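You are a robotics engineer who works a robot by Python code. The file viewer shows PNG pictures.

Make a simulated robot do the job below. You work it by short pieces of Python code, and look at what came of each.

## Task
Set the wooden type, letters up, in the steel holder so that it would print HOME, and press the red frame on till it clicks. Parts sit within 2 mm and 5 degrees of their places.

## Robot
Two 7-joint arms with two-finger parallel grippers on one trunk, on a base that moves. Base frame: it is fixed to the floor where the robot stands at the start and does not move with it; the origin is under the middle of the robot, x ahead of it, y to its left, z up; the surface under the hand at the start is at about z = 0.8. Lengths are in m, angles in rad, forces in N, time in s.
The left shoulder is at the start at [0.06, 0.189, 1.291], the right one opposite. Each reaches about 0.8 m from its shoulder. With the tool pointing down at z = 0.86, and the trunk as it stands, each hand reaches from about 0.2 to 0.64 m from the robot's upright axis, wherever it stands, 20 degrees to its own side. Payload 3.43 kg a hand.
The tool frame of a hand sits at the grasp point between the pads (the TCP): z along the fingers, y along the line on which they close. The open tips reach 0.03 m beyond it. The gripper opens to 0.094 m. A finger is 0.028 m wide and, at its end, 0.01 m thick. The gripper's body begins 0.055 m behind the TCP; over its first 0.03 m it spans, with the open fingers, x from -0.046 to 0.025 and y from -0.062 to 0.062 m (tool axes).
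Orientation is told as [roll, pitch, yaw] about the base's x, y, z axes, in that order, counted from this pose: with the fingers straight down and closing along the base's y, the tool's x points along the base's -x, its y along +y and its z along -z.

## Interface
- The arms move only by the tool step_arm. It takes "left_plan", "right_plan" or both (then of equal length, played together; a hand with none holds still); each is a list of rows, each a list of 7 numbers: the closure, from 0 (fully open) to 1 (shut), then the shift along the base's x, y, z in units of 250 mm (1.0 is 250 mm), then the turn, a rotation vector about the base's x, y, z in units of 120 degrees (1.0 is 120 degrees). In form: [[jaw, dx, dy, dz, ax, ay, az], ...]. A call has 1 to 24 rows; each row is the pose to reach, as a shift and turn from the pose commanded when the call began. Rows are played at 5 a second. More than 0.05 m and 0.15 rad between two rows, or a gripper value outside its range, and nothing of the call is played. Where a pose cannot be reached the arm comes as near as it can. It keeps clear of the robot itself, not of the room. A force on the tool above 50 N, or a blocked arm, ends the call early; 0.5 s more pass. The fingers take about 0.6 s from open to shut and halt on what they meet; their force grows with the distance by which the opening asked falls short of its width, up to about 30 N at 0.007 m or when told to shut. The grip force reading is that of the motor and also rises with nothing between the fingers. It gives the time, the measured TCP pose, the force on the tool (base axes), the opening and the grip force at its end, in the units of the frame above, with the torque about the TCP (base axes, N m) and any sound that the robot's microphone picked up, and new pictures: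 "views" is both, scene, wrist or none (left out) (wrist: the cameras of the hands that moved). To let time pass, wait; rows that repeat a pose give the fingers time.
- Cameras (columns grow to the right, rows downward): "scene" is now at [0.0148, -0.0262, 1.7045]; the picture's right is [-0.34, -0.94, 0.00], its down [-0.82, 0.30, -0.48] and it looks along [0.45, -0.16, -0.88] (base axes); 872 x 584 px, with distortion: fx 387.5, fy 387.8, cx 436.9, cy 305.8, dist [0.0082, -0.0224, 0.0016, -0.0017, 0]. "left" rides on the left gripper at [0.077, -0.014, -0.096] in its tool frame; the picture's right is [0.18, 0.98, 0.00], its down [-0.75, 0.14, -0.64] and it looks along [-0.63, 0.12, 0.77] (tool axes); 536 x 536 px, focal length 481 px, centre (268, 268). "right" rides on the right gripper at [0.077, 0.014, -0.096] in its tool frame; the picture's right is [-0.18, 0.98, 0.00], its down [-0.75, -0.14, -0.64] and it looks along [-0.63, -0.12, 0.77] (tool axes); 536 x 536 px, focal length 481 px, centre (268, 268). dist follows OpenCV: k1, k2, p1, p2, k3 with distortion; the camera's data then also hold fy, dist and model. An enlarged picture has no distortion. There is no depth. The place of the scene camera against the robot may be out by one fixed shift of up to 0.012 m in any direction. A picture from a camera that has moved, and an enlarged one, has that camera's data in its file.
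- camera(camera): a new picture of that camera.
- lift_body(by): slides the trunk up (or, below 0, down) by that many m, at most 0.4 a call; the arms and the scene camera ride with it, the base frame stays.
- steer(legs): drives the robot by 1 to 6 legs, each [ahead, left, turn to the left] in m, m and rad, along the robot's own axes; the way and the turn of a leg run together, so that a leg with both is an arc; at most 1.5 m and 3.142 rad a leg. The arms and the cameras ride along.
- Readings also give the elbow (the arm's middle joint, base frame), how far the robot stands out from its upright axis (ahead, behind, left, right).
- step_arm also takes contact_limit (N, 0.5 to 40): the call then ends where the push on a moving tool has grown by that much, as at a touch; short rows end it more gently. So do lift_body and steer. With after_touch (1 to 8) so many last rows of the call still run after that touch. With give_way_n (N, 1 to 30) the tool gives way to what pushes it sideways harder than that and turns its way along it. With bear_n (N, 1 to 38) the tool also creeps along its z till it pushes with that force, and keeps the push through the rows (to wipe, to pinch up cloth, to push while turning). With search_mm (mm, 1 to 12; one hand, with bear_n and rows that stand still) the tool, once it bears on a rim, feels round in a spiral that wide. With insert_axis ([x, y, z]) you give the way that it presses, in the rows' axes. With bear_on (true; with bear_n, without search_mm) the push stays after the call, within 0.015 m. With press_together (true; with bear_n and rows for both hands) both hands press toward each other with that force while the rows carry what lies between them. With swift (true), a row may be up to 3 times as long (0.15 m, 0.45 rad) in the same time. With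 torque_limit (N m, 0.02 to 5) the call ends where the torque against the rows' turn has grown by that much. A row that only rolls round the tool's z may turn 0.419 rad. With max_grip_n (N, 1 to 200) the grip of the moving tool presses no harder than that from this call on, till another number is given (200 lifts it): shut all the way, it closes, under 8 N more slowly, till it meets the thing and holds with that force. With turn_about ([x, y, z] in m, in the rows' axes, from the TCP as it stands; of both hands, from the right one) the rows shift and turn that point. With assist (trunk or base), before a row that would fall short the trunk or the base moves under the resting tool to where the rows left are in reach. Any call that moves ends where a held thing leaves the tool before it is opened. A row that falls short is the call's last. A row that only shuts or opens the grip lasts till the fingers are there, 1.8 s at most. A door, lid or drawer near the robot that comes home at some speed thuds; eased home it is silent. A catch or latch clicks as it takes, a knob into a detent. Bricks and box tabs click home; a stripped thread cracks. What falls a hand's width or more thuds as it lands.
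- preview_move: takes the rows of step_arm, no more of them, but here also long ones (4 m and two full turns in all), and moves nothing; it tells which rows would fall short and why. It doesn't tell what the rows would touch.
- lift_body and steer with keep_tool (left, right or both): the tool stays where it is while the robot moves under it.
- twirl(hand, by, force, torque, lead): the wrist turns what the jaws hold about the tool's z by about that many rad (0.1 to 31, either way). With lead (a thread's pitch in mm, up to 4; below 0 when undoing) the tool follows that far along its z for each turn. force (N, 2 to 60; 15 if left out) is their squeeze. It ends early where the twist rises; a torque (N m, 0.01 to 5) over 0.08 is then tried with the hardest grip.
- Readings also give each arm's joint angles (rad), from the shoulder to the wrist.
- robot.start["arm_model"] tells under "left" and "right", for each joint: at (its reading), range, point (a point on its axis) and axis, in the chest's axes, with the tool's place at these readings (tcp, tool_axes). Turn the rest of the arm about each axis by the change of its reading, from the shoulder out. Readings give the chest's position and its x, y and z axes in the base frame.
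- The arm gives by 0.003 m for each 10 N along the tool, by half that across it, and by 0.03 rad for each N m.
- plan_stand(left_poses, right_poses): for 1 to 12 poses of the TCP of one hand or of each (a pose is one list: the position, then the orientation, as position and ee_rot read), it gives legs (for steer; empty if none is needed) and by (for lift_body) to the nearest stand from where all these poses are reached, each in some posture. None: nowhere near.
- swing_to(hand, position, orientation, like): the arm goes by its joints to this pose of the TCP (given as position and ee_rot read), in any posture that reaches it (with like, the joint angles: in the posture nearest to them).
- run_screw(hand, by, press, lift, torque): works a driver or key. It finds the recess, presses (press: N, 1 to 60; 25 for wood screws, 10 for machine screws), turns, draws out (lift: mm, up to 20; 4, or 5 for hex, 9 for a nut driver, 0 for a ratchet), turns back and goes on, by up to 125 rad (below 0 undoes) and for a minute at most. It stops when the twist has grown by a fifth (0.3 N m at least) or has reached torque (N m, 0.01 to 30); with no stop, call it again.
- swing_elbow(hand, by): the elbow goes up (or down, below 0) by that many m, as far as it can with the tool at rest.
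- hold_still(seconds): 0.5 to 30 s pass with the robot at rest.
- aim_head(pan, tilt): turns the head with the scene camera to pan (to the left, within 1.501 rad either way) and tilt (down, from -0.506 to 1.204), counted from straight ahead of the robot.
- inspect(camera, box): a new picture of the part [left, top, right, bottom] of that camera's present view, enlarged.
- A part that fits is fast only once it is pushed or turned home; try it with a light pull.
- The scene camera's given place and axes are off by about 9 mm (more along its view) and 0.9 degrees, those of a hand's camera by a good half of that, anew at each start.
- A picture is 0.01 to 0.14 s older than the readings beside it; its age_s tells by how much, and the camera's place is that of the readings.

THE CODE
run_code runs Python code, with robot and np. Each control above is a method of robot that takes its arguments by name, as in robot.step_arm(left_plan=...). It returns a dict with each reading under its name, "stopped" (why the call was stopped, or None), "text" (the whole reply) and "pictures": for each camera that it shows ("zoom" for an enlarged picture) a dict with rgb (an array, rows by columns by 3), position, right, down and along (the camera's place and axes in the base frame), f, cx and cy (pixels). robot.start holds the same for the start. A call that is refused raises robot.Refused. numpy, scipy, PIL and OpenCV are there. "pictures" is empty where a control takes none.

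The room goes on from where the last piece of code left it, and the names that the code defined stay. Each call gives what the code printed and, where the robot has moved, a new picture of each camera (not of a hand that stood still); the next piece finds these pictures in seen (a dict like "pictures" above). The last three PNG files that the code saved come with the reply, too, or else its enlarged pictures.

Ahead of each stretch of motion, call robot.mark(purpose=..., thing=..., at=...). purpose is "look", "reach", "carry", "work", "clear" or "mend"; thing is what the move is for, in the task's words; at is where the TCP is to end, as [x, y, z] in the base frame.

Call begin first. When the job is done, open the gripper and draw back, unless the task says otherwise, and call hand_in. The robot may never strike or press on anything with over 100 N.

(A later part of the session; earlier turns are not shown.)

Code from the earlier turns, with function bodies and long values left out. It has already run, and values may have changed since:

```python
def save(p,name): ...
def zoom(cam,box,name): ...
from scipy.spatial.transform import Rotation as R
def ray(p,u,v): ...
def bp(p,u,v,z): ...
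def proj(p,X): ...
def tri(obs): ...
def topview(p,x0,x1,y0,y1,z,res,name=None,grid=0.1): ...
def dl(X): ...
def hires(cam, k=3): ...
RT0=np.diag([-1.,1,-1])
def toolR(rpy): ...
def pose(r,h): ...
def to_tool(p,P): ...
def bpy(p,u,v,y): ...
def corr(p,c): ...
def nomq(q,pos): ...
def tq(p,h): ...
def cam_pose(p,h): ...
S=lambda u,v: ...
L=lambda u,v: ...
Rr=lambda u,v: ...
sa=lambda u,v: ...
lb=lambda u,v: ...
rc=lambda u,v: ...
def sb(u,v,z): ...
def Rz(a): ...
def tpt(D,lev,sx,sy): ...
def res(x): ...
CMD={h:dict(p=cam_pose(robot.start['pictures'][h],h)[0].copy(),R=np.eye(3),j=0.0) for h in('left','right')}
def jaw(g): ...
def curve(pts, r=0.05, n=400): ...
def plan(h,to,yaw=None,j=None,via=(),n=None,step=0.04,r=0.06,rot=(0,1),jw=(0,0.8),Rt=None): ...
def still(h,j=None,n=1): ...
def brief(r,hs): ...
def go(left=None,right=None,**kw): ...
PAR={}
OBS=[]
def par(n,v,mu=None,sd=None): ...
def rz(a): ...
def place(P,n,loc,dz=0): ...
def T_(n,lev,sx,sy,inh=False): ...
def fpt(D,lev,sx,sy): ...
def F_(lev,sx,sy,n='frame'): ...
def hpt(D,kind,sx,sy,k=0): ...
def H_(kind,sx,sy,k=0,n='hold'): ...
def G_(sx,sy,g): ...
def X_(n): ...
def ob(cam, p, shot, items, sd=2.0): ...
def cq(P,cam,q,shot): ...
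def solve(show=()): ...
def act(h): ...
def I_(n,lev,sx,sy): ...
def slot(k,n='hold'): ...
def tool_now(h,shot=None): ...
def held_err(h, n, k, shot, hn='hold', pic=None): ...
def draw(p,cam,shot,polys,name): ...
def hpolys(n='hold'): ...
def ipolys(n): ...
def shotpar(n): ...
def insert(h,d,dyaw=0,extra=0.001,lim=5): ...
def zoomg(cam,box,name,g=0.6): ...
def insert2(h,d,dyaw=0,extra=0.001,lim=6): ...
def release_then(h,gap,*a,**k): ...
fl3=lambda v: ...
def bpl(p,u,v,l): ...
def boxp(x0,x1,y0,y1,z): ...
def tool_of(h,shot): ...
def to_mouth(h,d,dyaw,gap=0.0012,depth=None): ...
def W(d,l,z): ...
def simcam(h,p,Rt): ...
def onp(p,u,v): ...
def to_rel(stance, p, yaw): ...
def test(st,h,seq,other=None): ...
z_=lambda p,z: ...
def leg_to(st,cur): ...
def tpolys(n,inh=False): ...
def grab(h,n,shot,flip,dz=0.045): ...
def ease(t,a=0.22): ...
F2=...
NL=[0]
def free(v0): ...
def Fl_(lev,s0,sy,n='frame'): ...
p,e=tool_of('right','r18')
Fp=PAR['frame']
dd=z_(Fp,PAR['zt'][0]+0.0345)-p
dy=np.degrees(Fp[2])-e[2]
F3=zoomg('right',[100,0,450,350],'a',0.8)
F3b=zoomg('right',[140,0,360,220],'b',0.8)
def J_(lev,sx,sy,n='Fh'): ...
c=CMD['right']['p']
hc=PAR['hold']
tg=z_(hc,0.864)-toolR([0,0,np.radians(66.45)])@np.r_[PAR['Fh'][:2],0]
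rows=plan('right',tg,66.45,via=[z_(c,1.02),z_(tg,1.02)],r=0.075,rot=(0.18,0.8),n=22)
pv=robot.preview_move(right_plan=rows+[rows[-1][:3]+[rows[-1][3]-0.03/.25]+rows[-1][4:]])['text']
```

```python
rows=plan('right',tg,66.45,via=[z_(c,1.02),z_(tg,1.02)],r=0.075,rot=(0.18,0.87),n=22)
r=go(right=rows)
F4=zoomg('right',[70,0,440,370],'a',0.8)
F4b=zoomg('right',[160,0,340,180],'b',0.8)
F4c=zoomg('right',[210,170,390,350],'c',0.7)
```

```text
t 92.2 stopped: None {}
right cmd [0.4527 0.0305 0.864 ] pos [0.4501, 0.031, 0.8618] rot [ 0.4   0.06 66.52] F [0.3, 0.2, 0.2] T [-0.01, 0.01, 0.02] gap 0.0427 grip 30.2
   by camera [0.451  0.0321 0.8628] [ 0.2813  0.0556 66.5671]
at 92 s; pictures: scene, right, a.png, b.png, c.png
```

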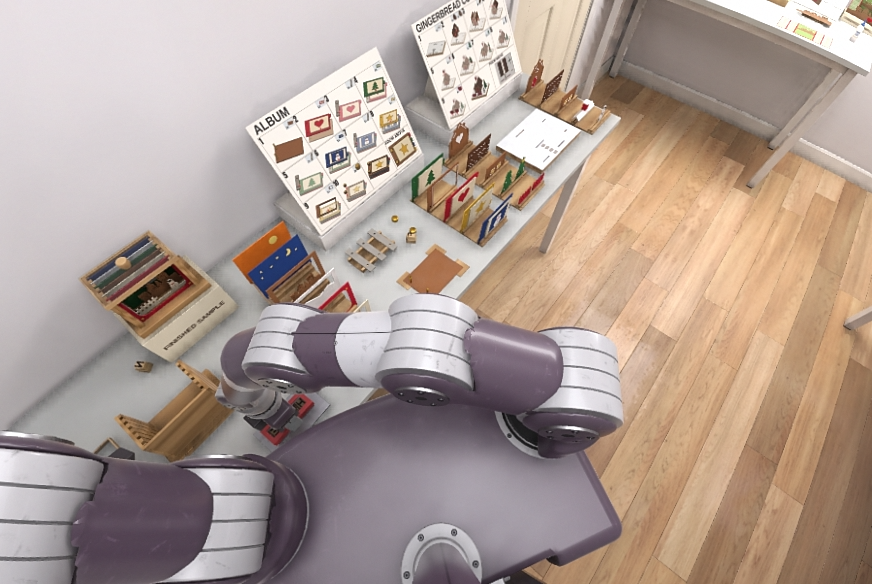

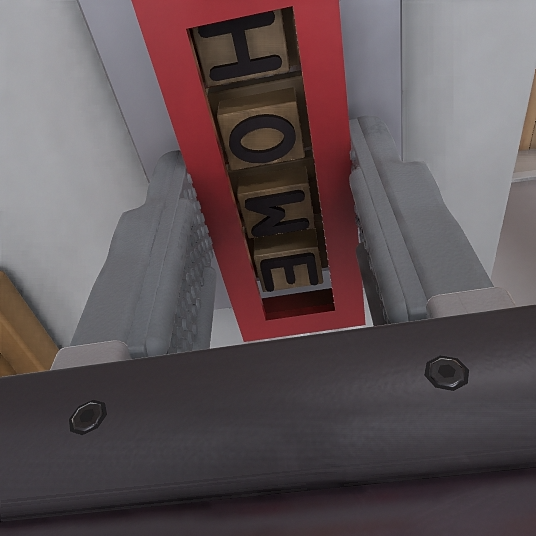

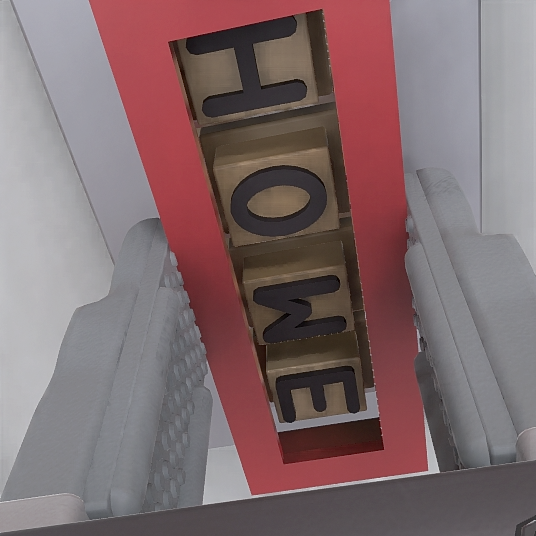

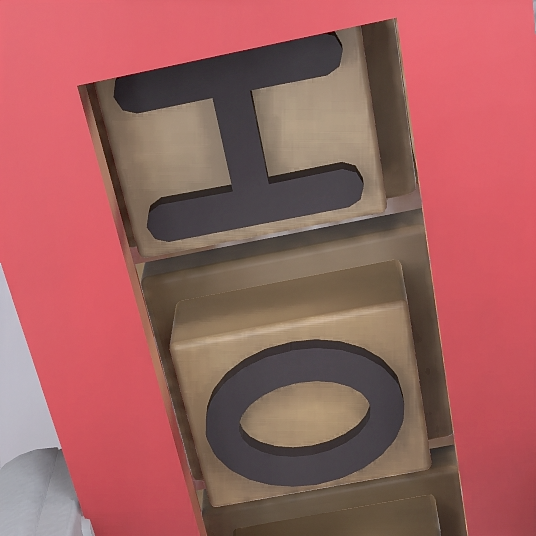

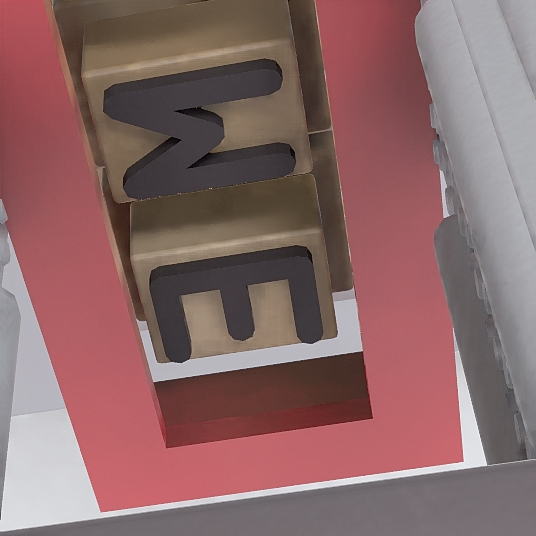

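```python
for k in range(4): par('t%d'%k,[0,0,0],sd=[.00025,.00025,.008])
def K_(k,lev,sx,sy):
    return lambda P:place(P,'hold',np.array([P['t%d'%k][0],(1.5-k)*P['hD'][8]+P['t%d'%k][1],P['hD'][2]])+rz(P['t%d'%k][2])@tpt(P['tD'],lev,sx,sy))
def Pl_(sx,sy):
    g=lambda P,s:P[s][0] if isinstance(s,str) else s
    return lambda P:place(P,'hold',hpt(P['hD'],'plate',g(P,sx),g(P,sy)))
par('r19',np.zeros(6),sd=[.0015]*3+[.002]*3)
ob('right',F4,'r19',[(Pl_(-1,free(-.6)),481,0),(Pl_(-1,free(.3)),480,232),(Pl_(1,free(-.6)),17,0),(Pl_(1,free(.3)),110,285)],1.5)
ob('right',F4c,'r19',[(K_(1,3,1,-1),81,76),(K_(1,3,-1,-1),294,40),(K_(1,3,-1,1),314,171),(K_(1,3,1,1),115,204),(K_(0,3,1,-1),129,260),(K_(0,3,-1,-1),323,229),(K_(0,3,-1,1),338,337),(K_(0,3,1,1),158,364),(Pl_(free(.6),1),65,409)],1.5)
ob('right',F4b,'r19',[(K_(3,3,1,1),142,262),(K_(3,3,-1,1),386,213),(K_(2,3,1,-1),170,347),(K_(2,3,-1,-1),407,302),(K_(2,3,-1,1),431,469),(K_(2,3,1,1),212,508),(K_(2,2,1,-1),176,303),(K_(2,2,-1,-1),402,258)],1.5)
ob('right',F4b,None,[(J_(2,-1,-1),77.5,85.5),(J_(2,-1,1),397,18)],1.2)
ob('right',F4c,None,[(J_(2,1,-1),165.5,448.5),(J_(2,1,1),372,419),(J_(1,1,-1),101.5,512),(J_(1,1,1),463.5,461.5)],1.2)
solve(['Fh','fD','hold','r19','t0','t1','t2','t3','hD','zt'])
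def frame_err(shot):
    p,e=tool_of('right',shot);Rm=toolR(np.radians(e));foot=p+Rm@PAR['Fh'][:3]
    d=z_(PAR['hold'],PAR['zt'][0]+PAR['hD'][2])-foot
    e=np.degrees(R.from_matrix(Rm@R.from_rotvec(PAR['Fh'][3:]).as_matrix()@RT0@rz(PAR['hold'][2]+np.pi/2).T).as_rotvec())
    print('tcp',p,'to go',d,dl(d),'turn error',e);return d,e
d,e=frame_err('r19')
ct=corr(tq(F4c,'right'),'right');zb=PAR['Fh'][2]
print('inner wall bottom',bp(ct,260,366.5,zb),'window underside',[bp(ct,270,414,zb-z) for z in(.0135,.0145)])
```

```text
cost 89.32356703506235
  right r19 [((17, 0), array([-5.8, -2.6])), ((110, 285), array([13.2, -0.8]))]
Fh [ 0.0004 -0.      0.0349  0.0022 -0.0021 -0.0003] +- [0.0004 0.0001 0.001  0.0045 0.0052 0.0018]
fD [0.1126 0.0433 0.0177 0.094  0.0238] +- [0.0004 0.0002 0.0005 0.0003 0.0001]
hold [ 0.4525  0.0301 -0.411 ] +- [0.0003 0.0003 0.0016]
r19 [-0.0009  0.0002  0.0001 -0.0009  0.0001 -0.0006] +- [0.0005 0.0005 0.0006 0.002  0.0019 0.0019]
t0 [-0.0001 -0.0002  0.0016] +- [0.0002 0.0002 0.0061]
t1 [-0.      0.0002  0.0016] +- [0.0002 0.0002 0.0055]
t2 [-0.0001 -0.0001  0.0014] +- [0.0002 0.0002 0.0045]
t3 [0.0005 0.0002 0.0016] +- [0.0002 0.0002 0.0062]
hD [0.0886 0.149  0.0088 0.0365 0.1055 0.0099 0.0285 0.0225 0.025 ] +- [0.0003 0.0004 0.0007 0.0001 0.0003 0.0001 0.0001 0.0001 0.0001]
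zt [0.8005] +- [0.001]
tcp [0.4519 0.0318 0.8629] to go [ 0.0009 -0.0014 -0.0186] [ 0.0014 -0.001  -0.0186] turn error [0.1537 0.0737 0.1641]
inner wall bottom [-0.0527 -0.0007  0.0349] window underside [array([-0.0478,  0.0003,  0.0214]), array([-0.0468,  0.0004,  0.0204])]
at 92 s; pictures: none, as the robot has not moved
```

```python
for i,o in enumerate(OBS):
    if o[2]=='r19' and len(o[3])==4: OBS[i]=(o[0],o[1],o[2],o[3][:2],o[4])
solve();d,e=frame_err('r19')
r=to_mouth('right',d,-e[2],gap=0.0016)
F5=zoomg('right',[70,0,440,370],'a',0.8)
F5b=zoomg('right',[160,0,340,180],'b',0.8)
F5c=zoomg('right',[210,170,390,350],'c',0.7)
```

```text
cost 77.0623652919987
tcp [0.4519 0.0318 0.8628] to go [ 0.0009 -0.0014 -0.0186] [ 0.0014 -0.001  -0.0186] turn error [0.1842 0.0682 0.1065]
t 93.1 stopped: None {}
right cmd [0.4537 0.0291 0.8569] pos [0.4527, 0.0299, 0.8549] rot [ 0.4   0.06 66.52] F [0.9, -0.1, -0.6] T [0.01, 0.01, 0.02] gap 0.0427 grip 30.6
   by camera [0.4533 0.0306 0.8555] [ 0.2135  0.1533 66.4986]
at 93 s; pictures: scene, right, a.png, b.png, c.png
```

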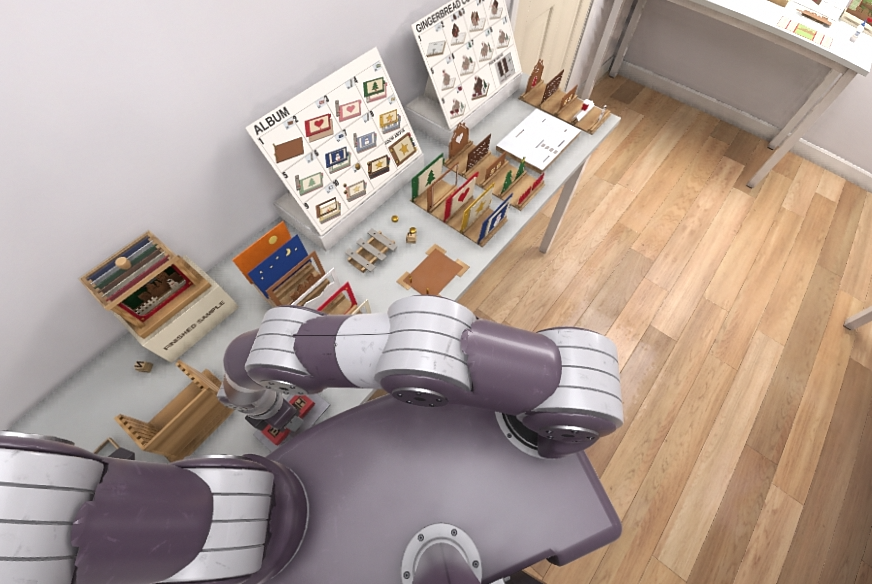

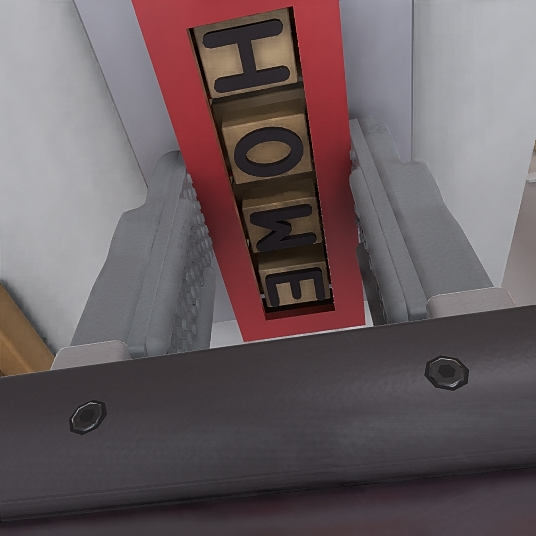

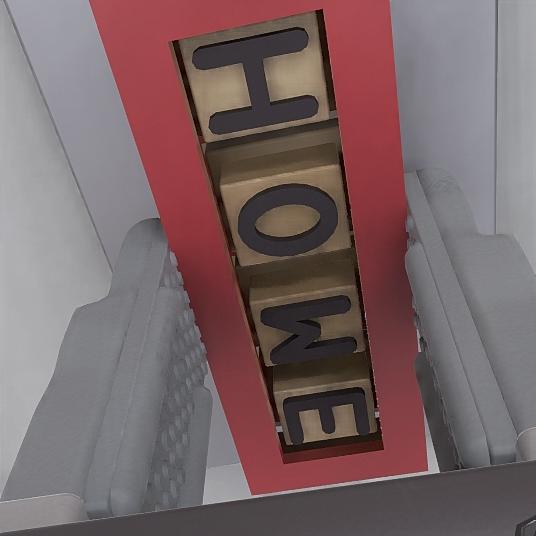

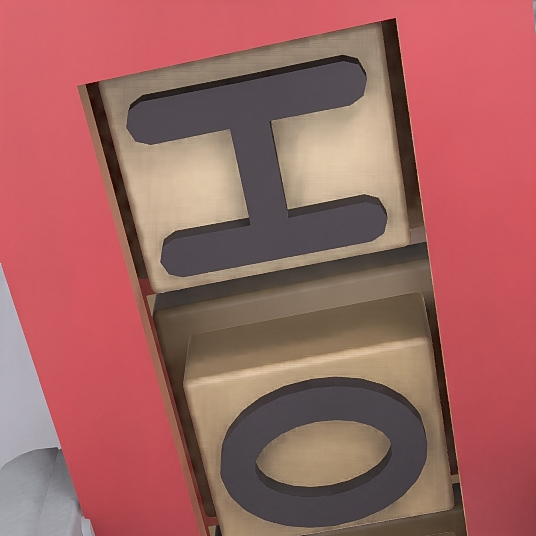

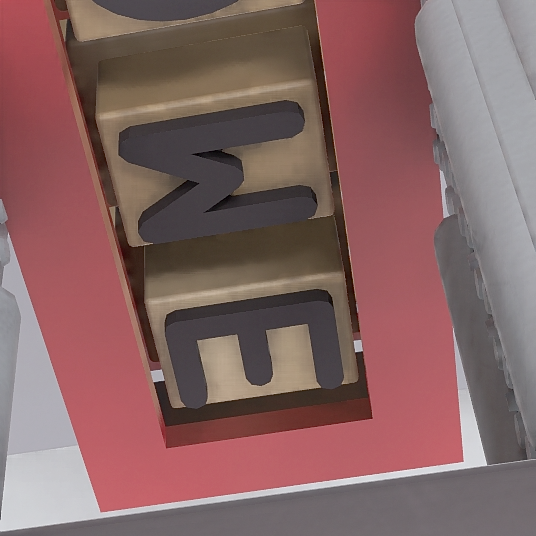

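```python
par('r20',np.zeros(6),sd=[.0015]*3+[.002]*3)
ob('right',F5,'r20',[(Pl_(-1,free(-.6)),497,0),(Pl_(-1,free(.3)),496,232)],1.5)
ob('right',F5c,'r20',[(K_(1,3,1,-1),95,117),(K_(1,3,-1,-1),316,80),(K_(1,3,-1,1),335,214),(K_(1,3,1,1),130,247),(K_(0,3,1,-1),144,304),(K_(0,3,-1,-1),344,272),(K_(0,3,-1,1),359,382),(K_(0,3,1,1),172,409),(Pl_(free(.6),1),76,446)],1.5)
ob('right',F5b,'r20',[(K_(3,3,1,1),156,295),(K_(3,3,-1,1),411,245),(K_(2,3,1,-1),184,384),(K_(2,3,-1,-1),432,338),(K_(2,3,-1,1),456,509),(K_(2,2,1,-1),190,336),(K_(2,2,-1,-1),424,291)],1.5)
solve(['r20']);d,e=frame_err('r20')
```

```text
cost 80.47382350317886
r20 [ 0.0002 -0.     -0.0001 -0.0004  0.0002 -0.0005] +- [0.0004 0.0004 0.0006 0.0018 0.0018 0.0017]
tcp [0.4531 0.0307 0.8557] to go [-0.0003 -0.0002 -0.0114] [-0.0002 -0.0003 -0.0114] turn error [0.0406 0.0566 0.0902]
at 93 s; pictures: none, as the robot has not moved
```

```python
robot.mark(purpose='work',thing='red frame',at=fl3(z_(hc,0.8443)))
r=insert2('right',d*[1.2,1.2,1],-e[2],extra=0.002,lim=10);print(r['text'])
F6=zoomg('right',[70,0,440,370],'a',0.8)
```

```text
t 94.5 stopped: None {'heard': 'snap'}
right cmd [0.4533 0.0288 0.8435] pos [0.4521, 0.0298, 0.8432] rot [ 0.23  0.23 66.46] F [-0.9, 0.1, 3.3] T [-0.09, 0.05, 0.03] gap 0.0427 grip 30.2
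   by camera [0.4519 0.03   0.8452] [ 0.1349  0.3105 66.4848]
time: 94.5
left_position: [0.5408, 0.2588, 1.0302]
left_ee_rot: [0.001, -0.002, 1.152]
left_contact_force: [-0.5, 0.3, 0.5]
left_torque: [-0.02, -0.03, 0.01]
left_finger_gap: 0.0459
left_grip_force: 0.0
left_joint angles: [1.253, 0.361, 0.571, 2.175, -0.052, 0.031, 0.937]
left_elbow: [0.4991, 0.2459, 1.5046]
right_position: [0.4521, 0.0298, 0.8432]
right_ee_rot: [0.004, 0.004, 1.16]
right_contact_force: [-0.9, 0.1, 3.3]
right_torque: [-0.09, 0.05, 0.03]
right_finger_gap: 0.0427
right_grip_force: 30.2
right_joint angles: [-1.08, 1.333, 0.391, 0.906, 0.002, 0.513, -1.066]
right_elbow: [0.2899, 0.013, 1.2699]
right joints allow a turn about the tool's z of: [4.014, -1.92]
trunk travel left (down, up): [-0.861, 0.129]
robot x, y, heading: [0.1094, 0.1374, -0.988]
stands out: [0.334, 0.264, 0.482, 0.275]
chest position: [0.1104, 0.1405, 1.2896]
chest axes: [[0.5516, -0.8341, 0.0], [0.8341, 0.5516, -0.002], [0.0017, 0.0011, 1.0]]
head pan, tilt: [-0.347, 1.068]
heard: snap
at 95 s; pictures: scene, right, a.png
```

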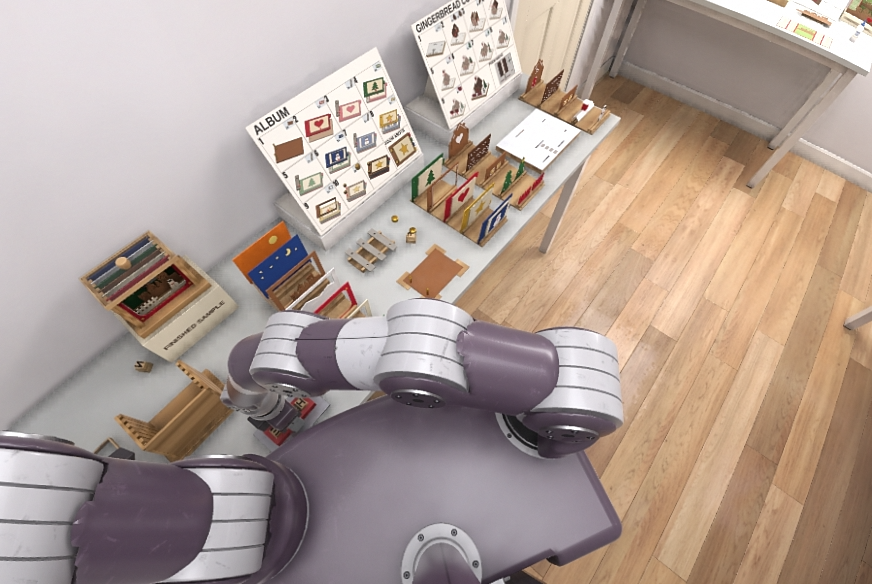

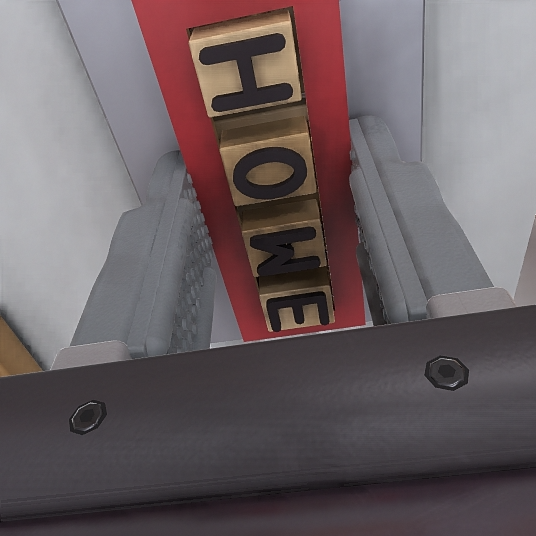

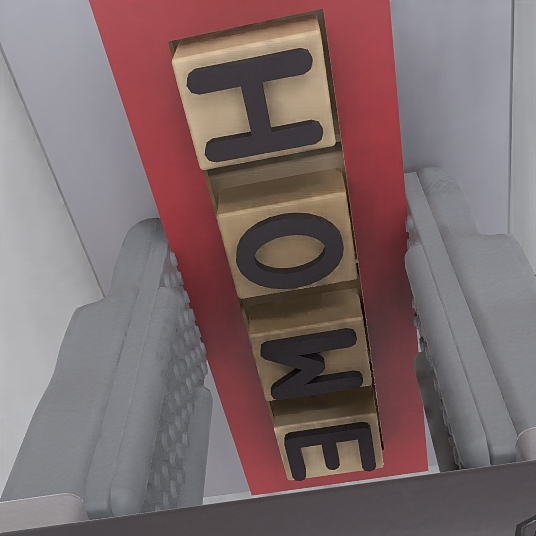

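```python
par('r21',np.zeros(6),sd=[.0015]*3+[.002]*3)
ob('right',F6,'r21',[(Pl_(-1,free(-.6)),512.5,0),(Pl_(-1,free(.3)),509,232),(K_(3,3,1,-1),171,59),(K_(3,3,-1,-1),321,28),(K_(3,3,-1,1),336,144),(K_(3,3,1,1),199,171),(K_(2,3,1,-1),216,212),(K_(2,3,-1,-1),347,189),(K_(2,3,-1,1),358,278),(K_(2,3,1,1),237,299),(K_(1,3,-1,1),374,388),(K_(1,3,1,1),266,404),(K_(0,3,1,1),288,480),(K_(0,3,-1,1),384,467)],1.2)
solve(['r21']);d,e=frame_err('r21')
```

```text
cost 101.78477803908726
  right r21 [((509, 232), array([ 0.2, 11. ])), ((216, 212), array([-0.1,  2.5])), ((374, 388), array([-1.6, -3.6])), ((266, 404), array([ 0. , -3.1]))]
r21 [-0.0005  0.0005  0.0018 -0.0002  0.0003  0.0012] +- [0.0004 0.0004 0.0006 0.0019 0.0019 0.0021]
tcp [0.4532 0.031  0.8441] to go [-0.0005 -0.0006  0.0004] [-0.0002 -0.0007  0.0004] turn error [-0.0967  0.129   0.0014]
at 95 s; pictures: none, as the robot has not moved
```

```python
r=go(right=[[1,0,0,z/.25,0,0,0] for z in(0.0012,0.0022,0.0022,0.0022)]);print(r['text'])
F7=zoomg('right',[70,0,440,370],'a',0.8)
```

```text
t 95.4 stopped: None {}
right cmd [0.4533 0.0288 0.8457] pos [0.4521, 0.0298, 0.8432] rot [ 0.23  0.11 66.46] F [-0.6, 3.4, -0.9] T [-0.12, 0.02, -0.06] gap 0.0427 grip 30.0
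   by camera [0.4519 0.0299 0.8452] [ 0.1589  0.2991 66.4904]
time: 95.4
left_position: [0.5411, 0.2589, 1.0301]
left_ee_rot: [0.001, 0.0, 1.152]
left_contact_force: [0.4, -0.1, 0.3]
left_mean force: [-0.04, 0.04, 0.0]
left_torque: [-0.02, 0.0, 0.04]
left_finger_gap: 0.0459
left_grip_force: 0.0
left_joint angles: [1.253, 0.361, 0.571, 2.176, -0.052, 0.033, 0.937]
left_elbow: [0.4991, 0.2459, 1.5046]
right_position: [0.4521, 0.0298, 0.8432]
right_ee_rot: [0.004, 0.002, 1.16]
right_contact_force: [-0.6, 3.4, -0.9]
right_mean force: [-0.86, 3.41, -0.54]
right_torque: [-0.12, 0.02, -0.06]
right_finger_gap: 0.0427
right_grip_force: 30.0
right_joint angles: [-1.08, 1.332, 0.393, 0.909, 0.002, 0.511, -1.068]
right_elbow: [0.2899, 0.013, 1.2699]
right joints allow a turn about the tool's z of: [4.014, -1.92]
trunk travel left (down, up): [-0.861, 0.129]
robot x, y, heading: [0.1094, 0.1374, -0.988]
stands out: [0.334, 0.264, 0.482, 0.275]
chest position: [0.112, 0.1402, 1.2879]
chest axes: [[0.5517, -0.8341, -0.0001], [0.8341, 0.5517, -0.0024], [0.0021, 0.0013, 1.0]]
head pan, tilt: [-0.347, 1.068]
at 95 s; pictures: scene, a.png
```

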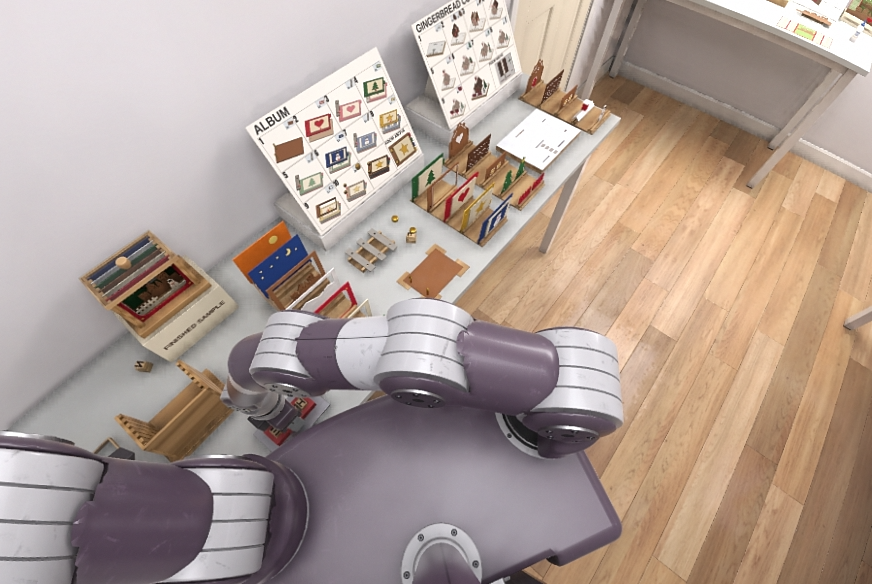

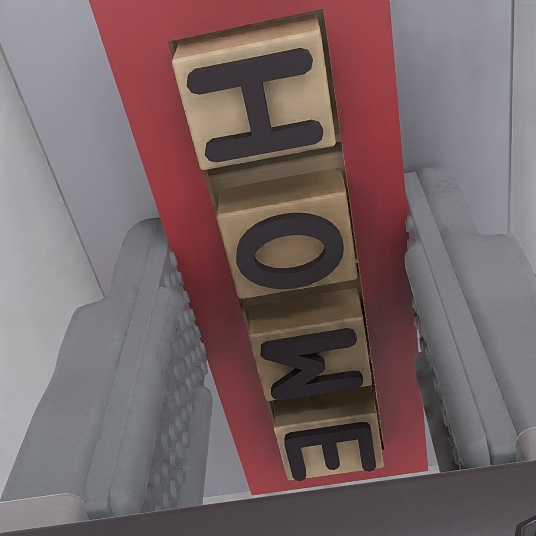

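```python
r=go(right=[[1,0,0.0006/.25,z/.25,0,0,0] for z in(0.0018,0.0018,0.0018)]);print(r['right_mean force'])
F8=zoomg('right',[70,0,440,370],'a',0.8)
```

```text
t 96.1 stopped: None {}
right cmd [0.4533 0.0294 0.8475] pos [0.452, 0.0297, 0.8432] rot [ 0.23  0.11 66.46] F [-0.1, 1.9, -6.2] T [-0.1, 0.0, 0.0] gap 0.0427 grip 29.9
   by camera [0.4518 0.0299 0.8452] [ 0.1513  0.2987 66.5249]
[0.7, 1.8, -5.91]
at 96 s; pictures: scene, a.png
```

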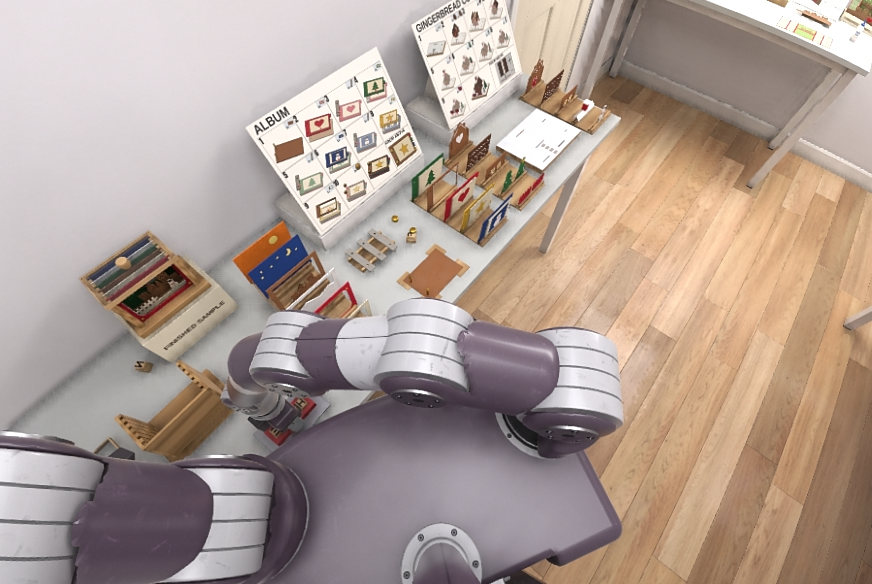

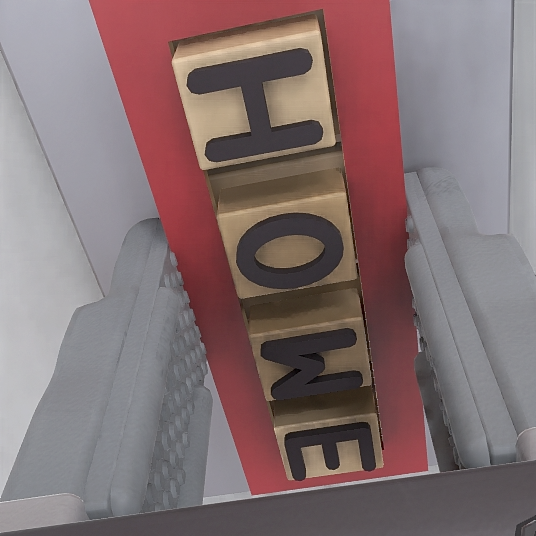

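```python
c=CMD['right']['p'];tg=W(0.36,0.0,1.05)
robot.mark(purpose='clear',thing='red frame',at=fl3(tg))
rows=release_then('right',0.062,tg,None,jaw(0.085),via=[z_(c,1.04)],r=0.11,jw=(0.1,0.7))
rows[0][3]=-0.0015/.25
pv=robot.preview_move(right_plan=rows)['text'];print(pv)
if 'every row' in pv:
    r=go(right=rows)
    zoom('scene',[240,378,340,453],'a')
    Z9=zoom('right',[120,130,380,390],'b')
    zoom('scene',[60,150,520,470],'c')
```

```text
every row is in reach
t 99.2 stopped: None {}
right cmd [ 0.3314 -0.1407  1.05  ] pos [0.3306, -0.1409, 1.0483] rot [-0.06  0.06 66.41] F [-0.5, 0.8, -0.5] T [0.02, -0.01, -0.03] gap 0.0831 grip 0.1
   by camera [ 0.3312 -0.1396  1.048 ] [ 0.0675  0.1858 66.572 ]
at 99 s; pictures: scene, right, a.png, b.png, c.png
```

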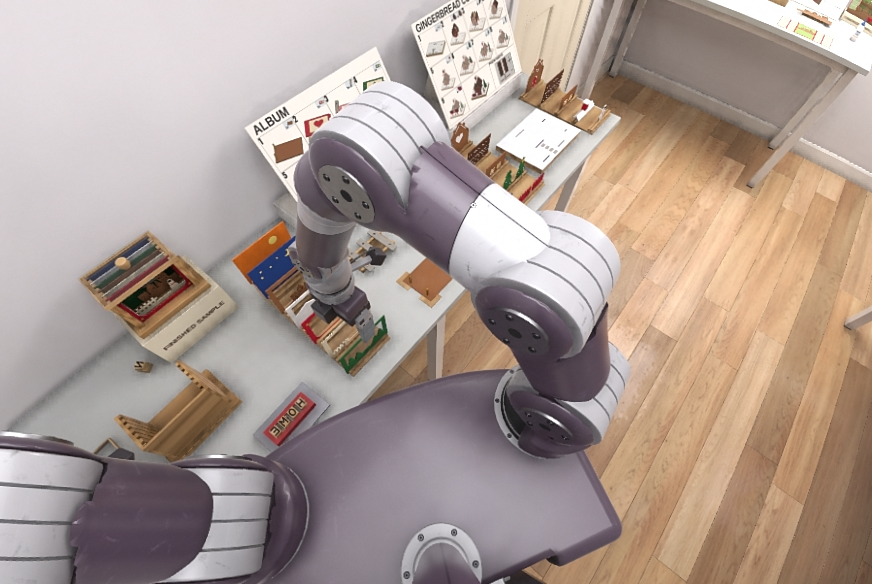

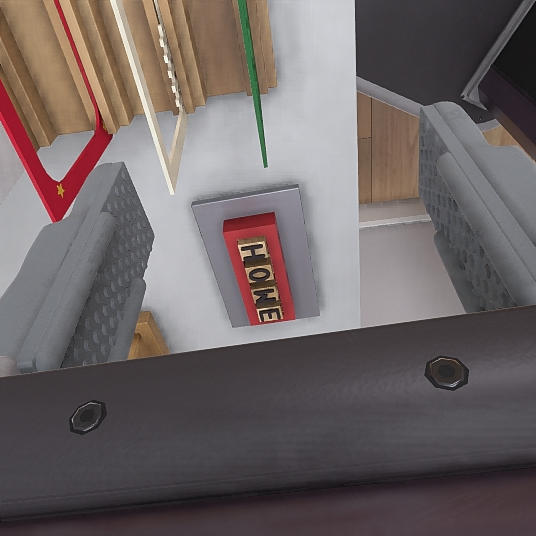

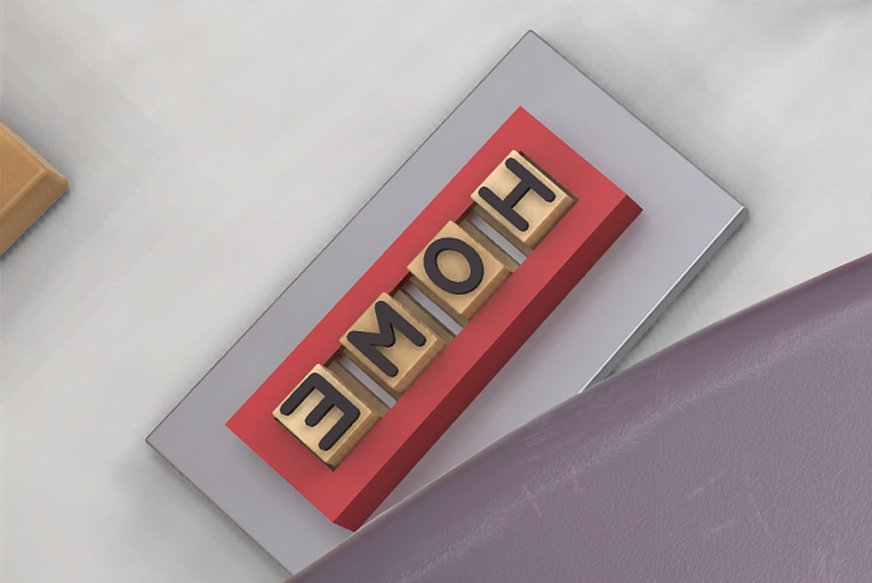

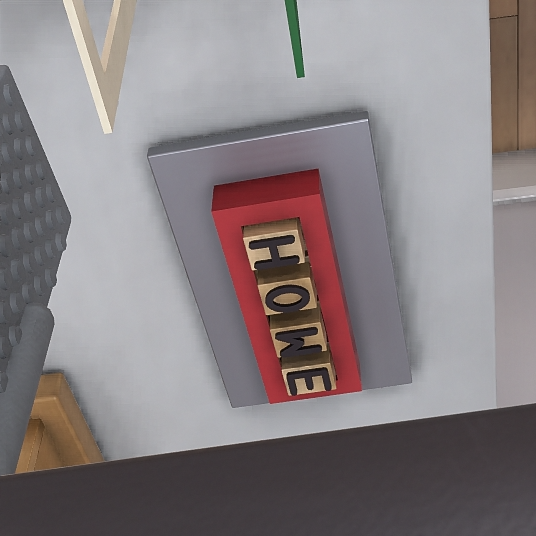

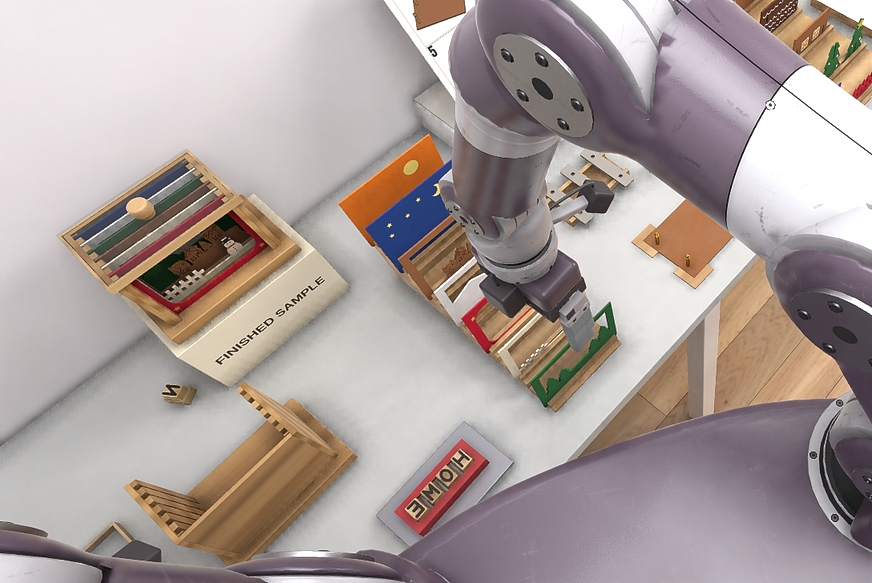

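Request:
hand_in()

```text
Handed in.
```

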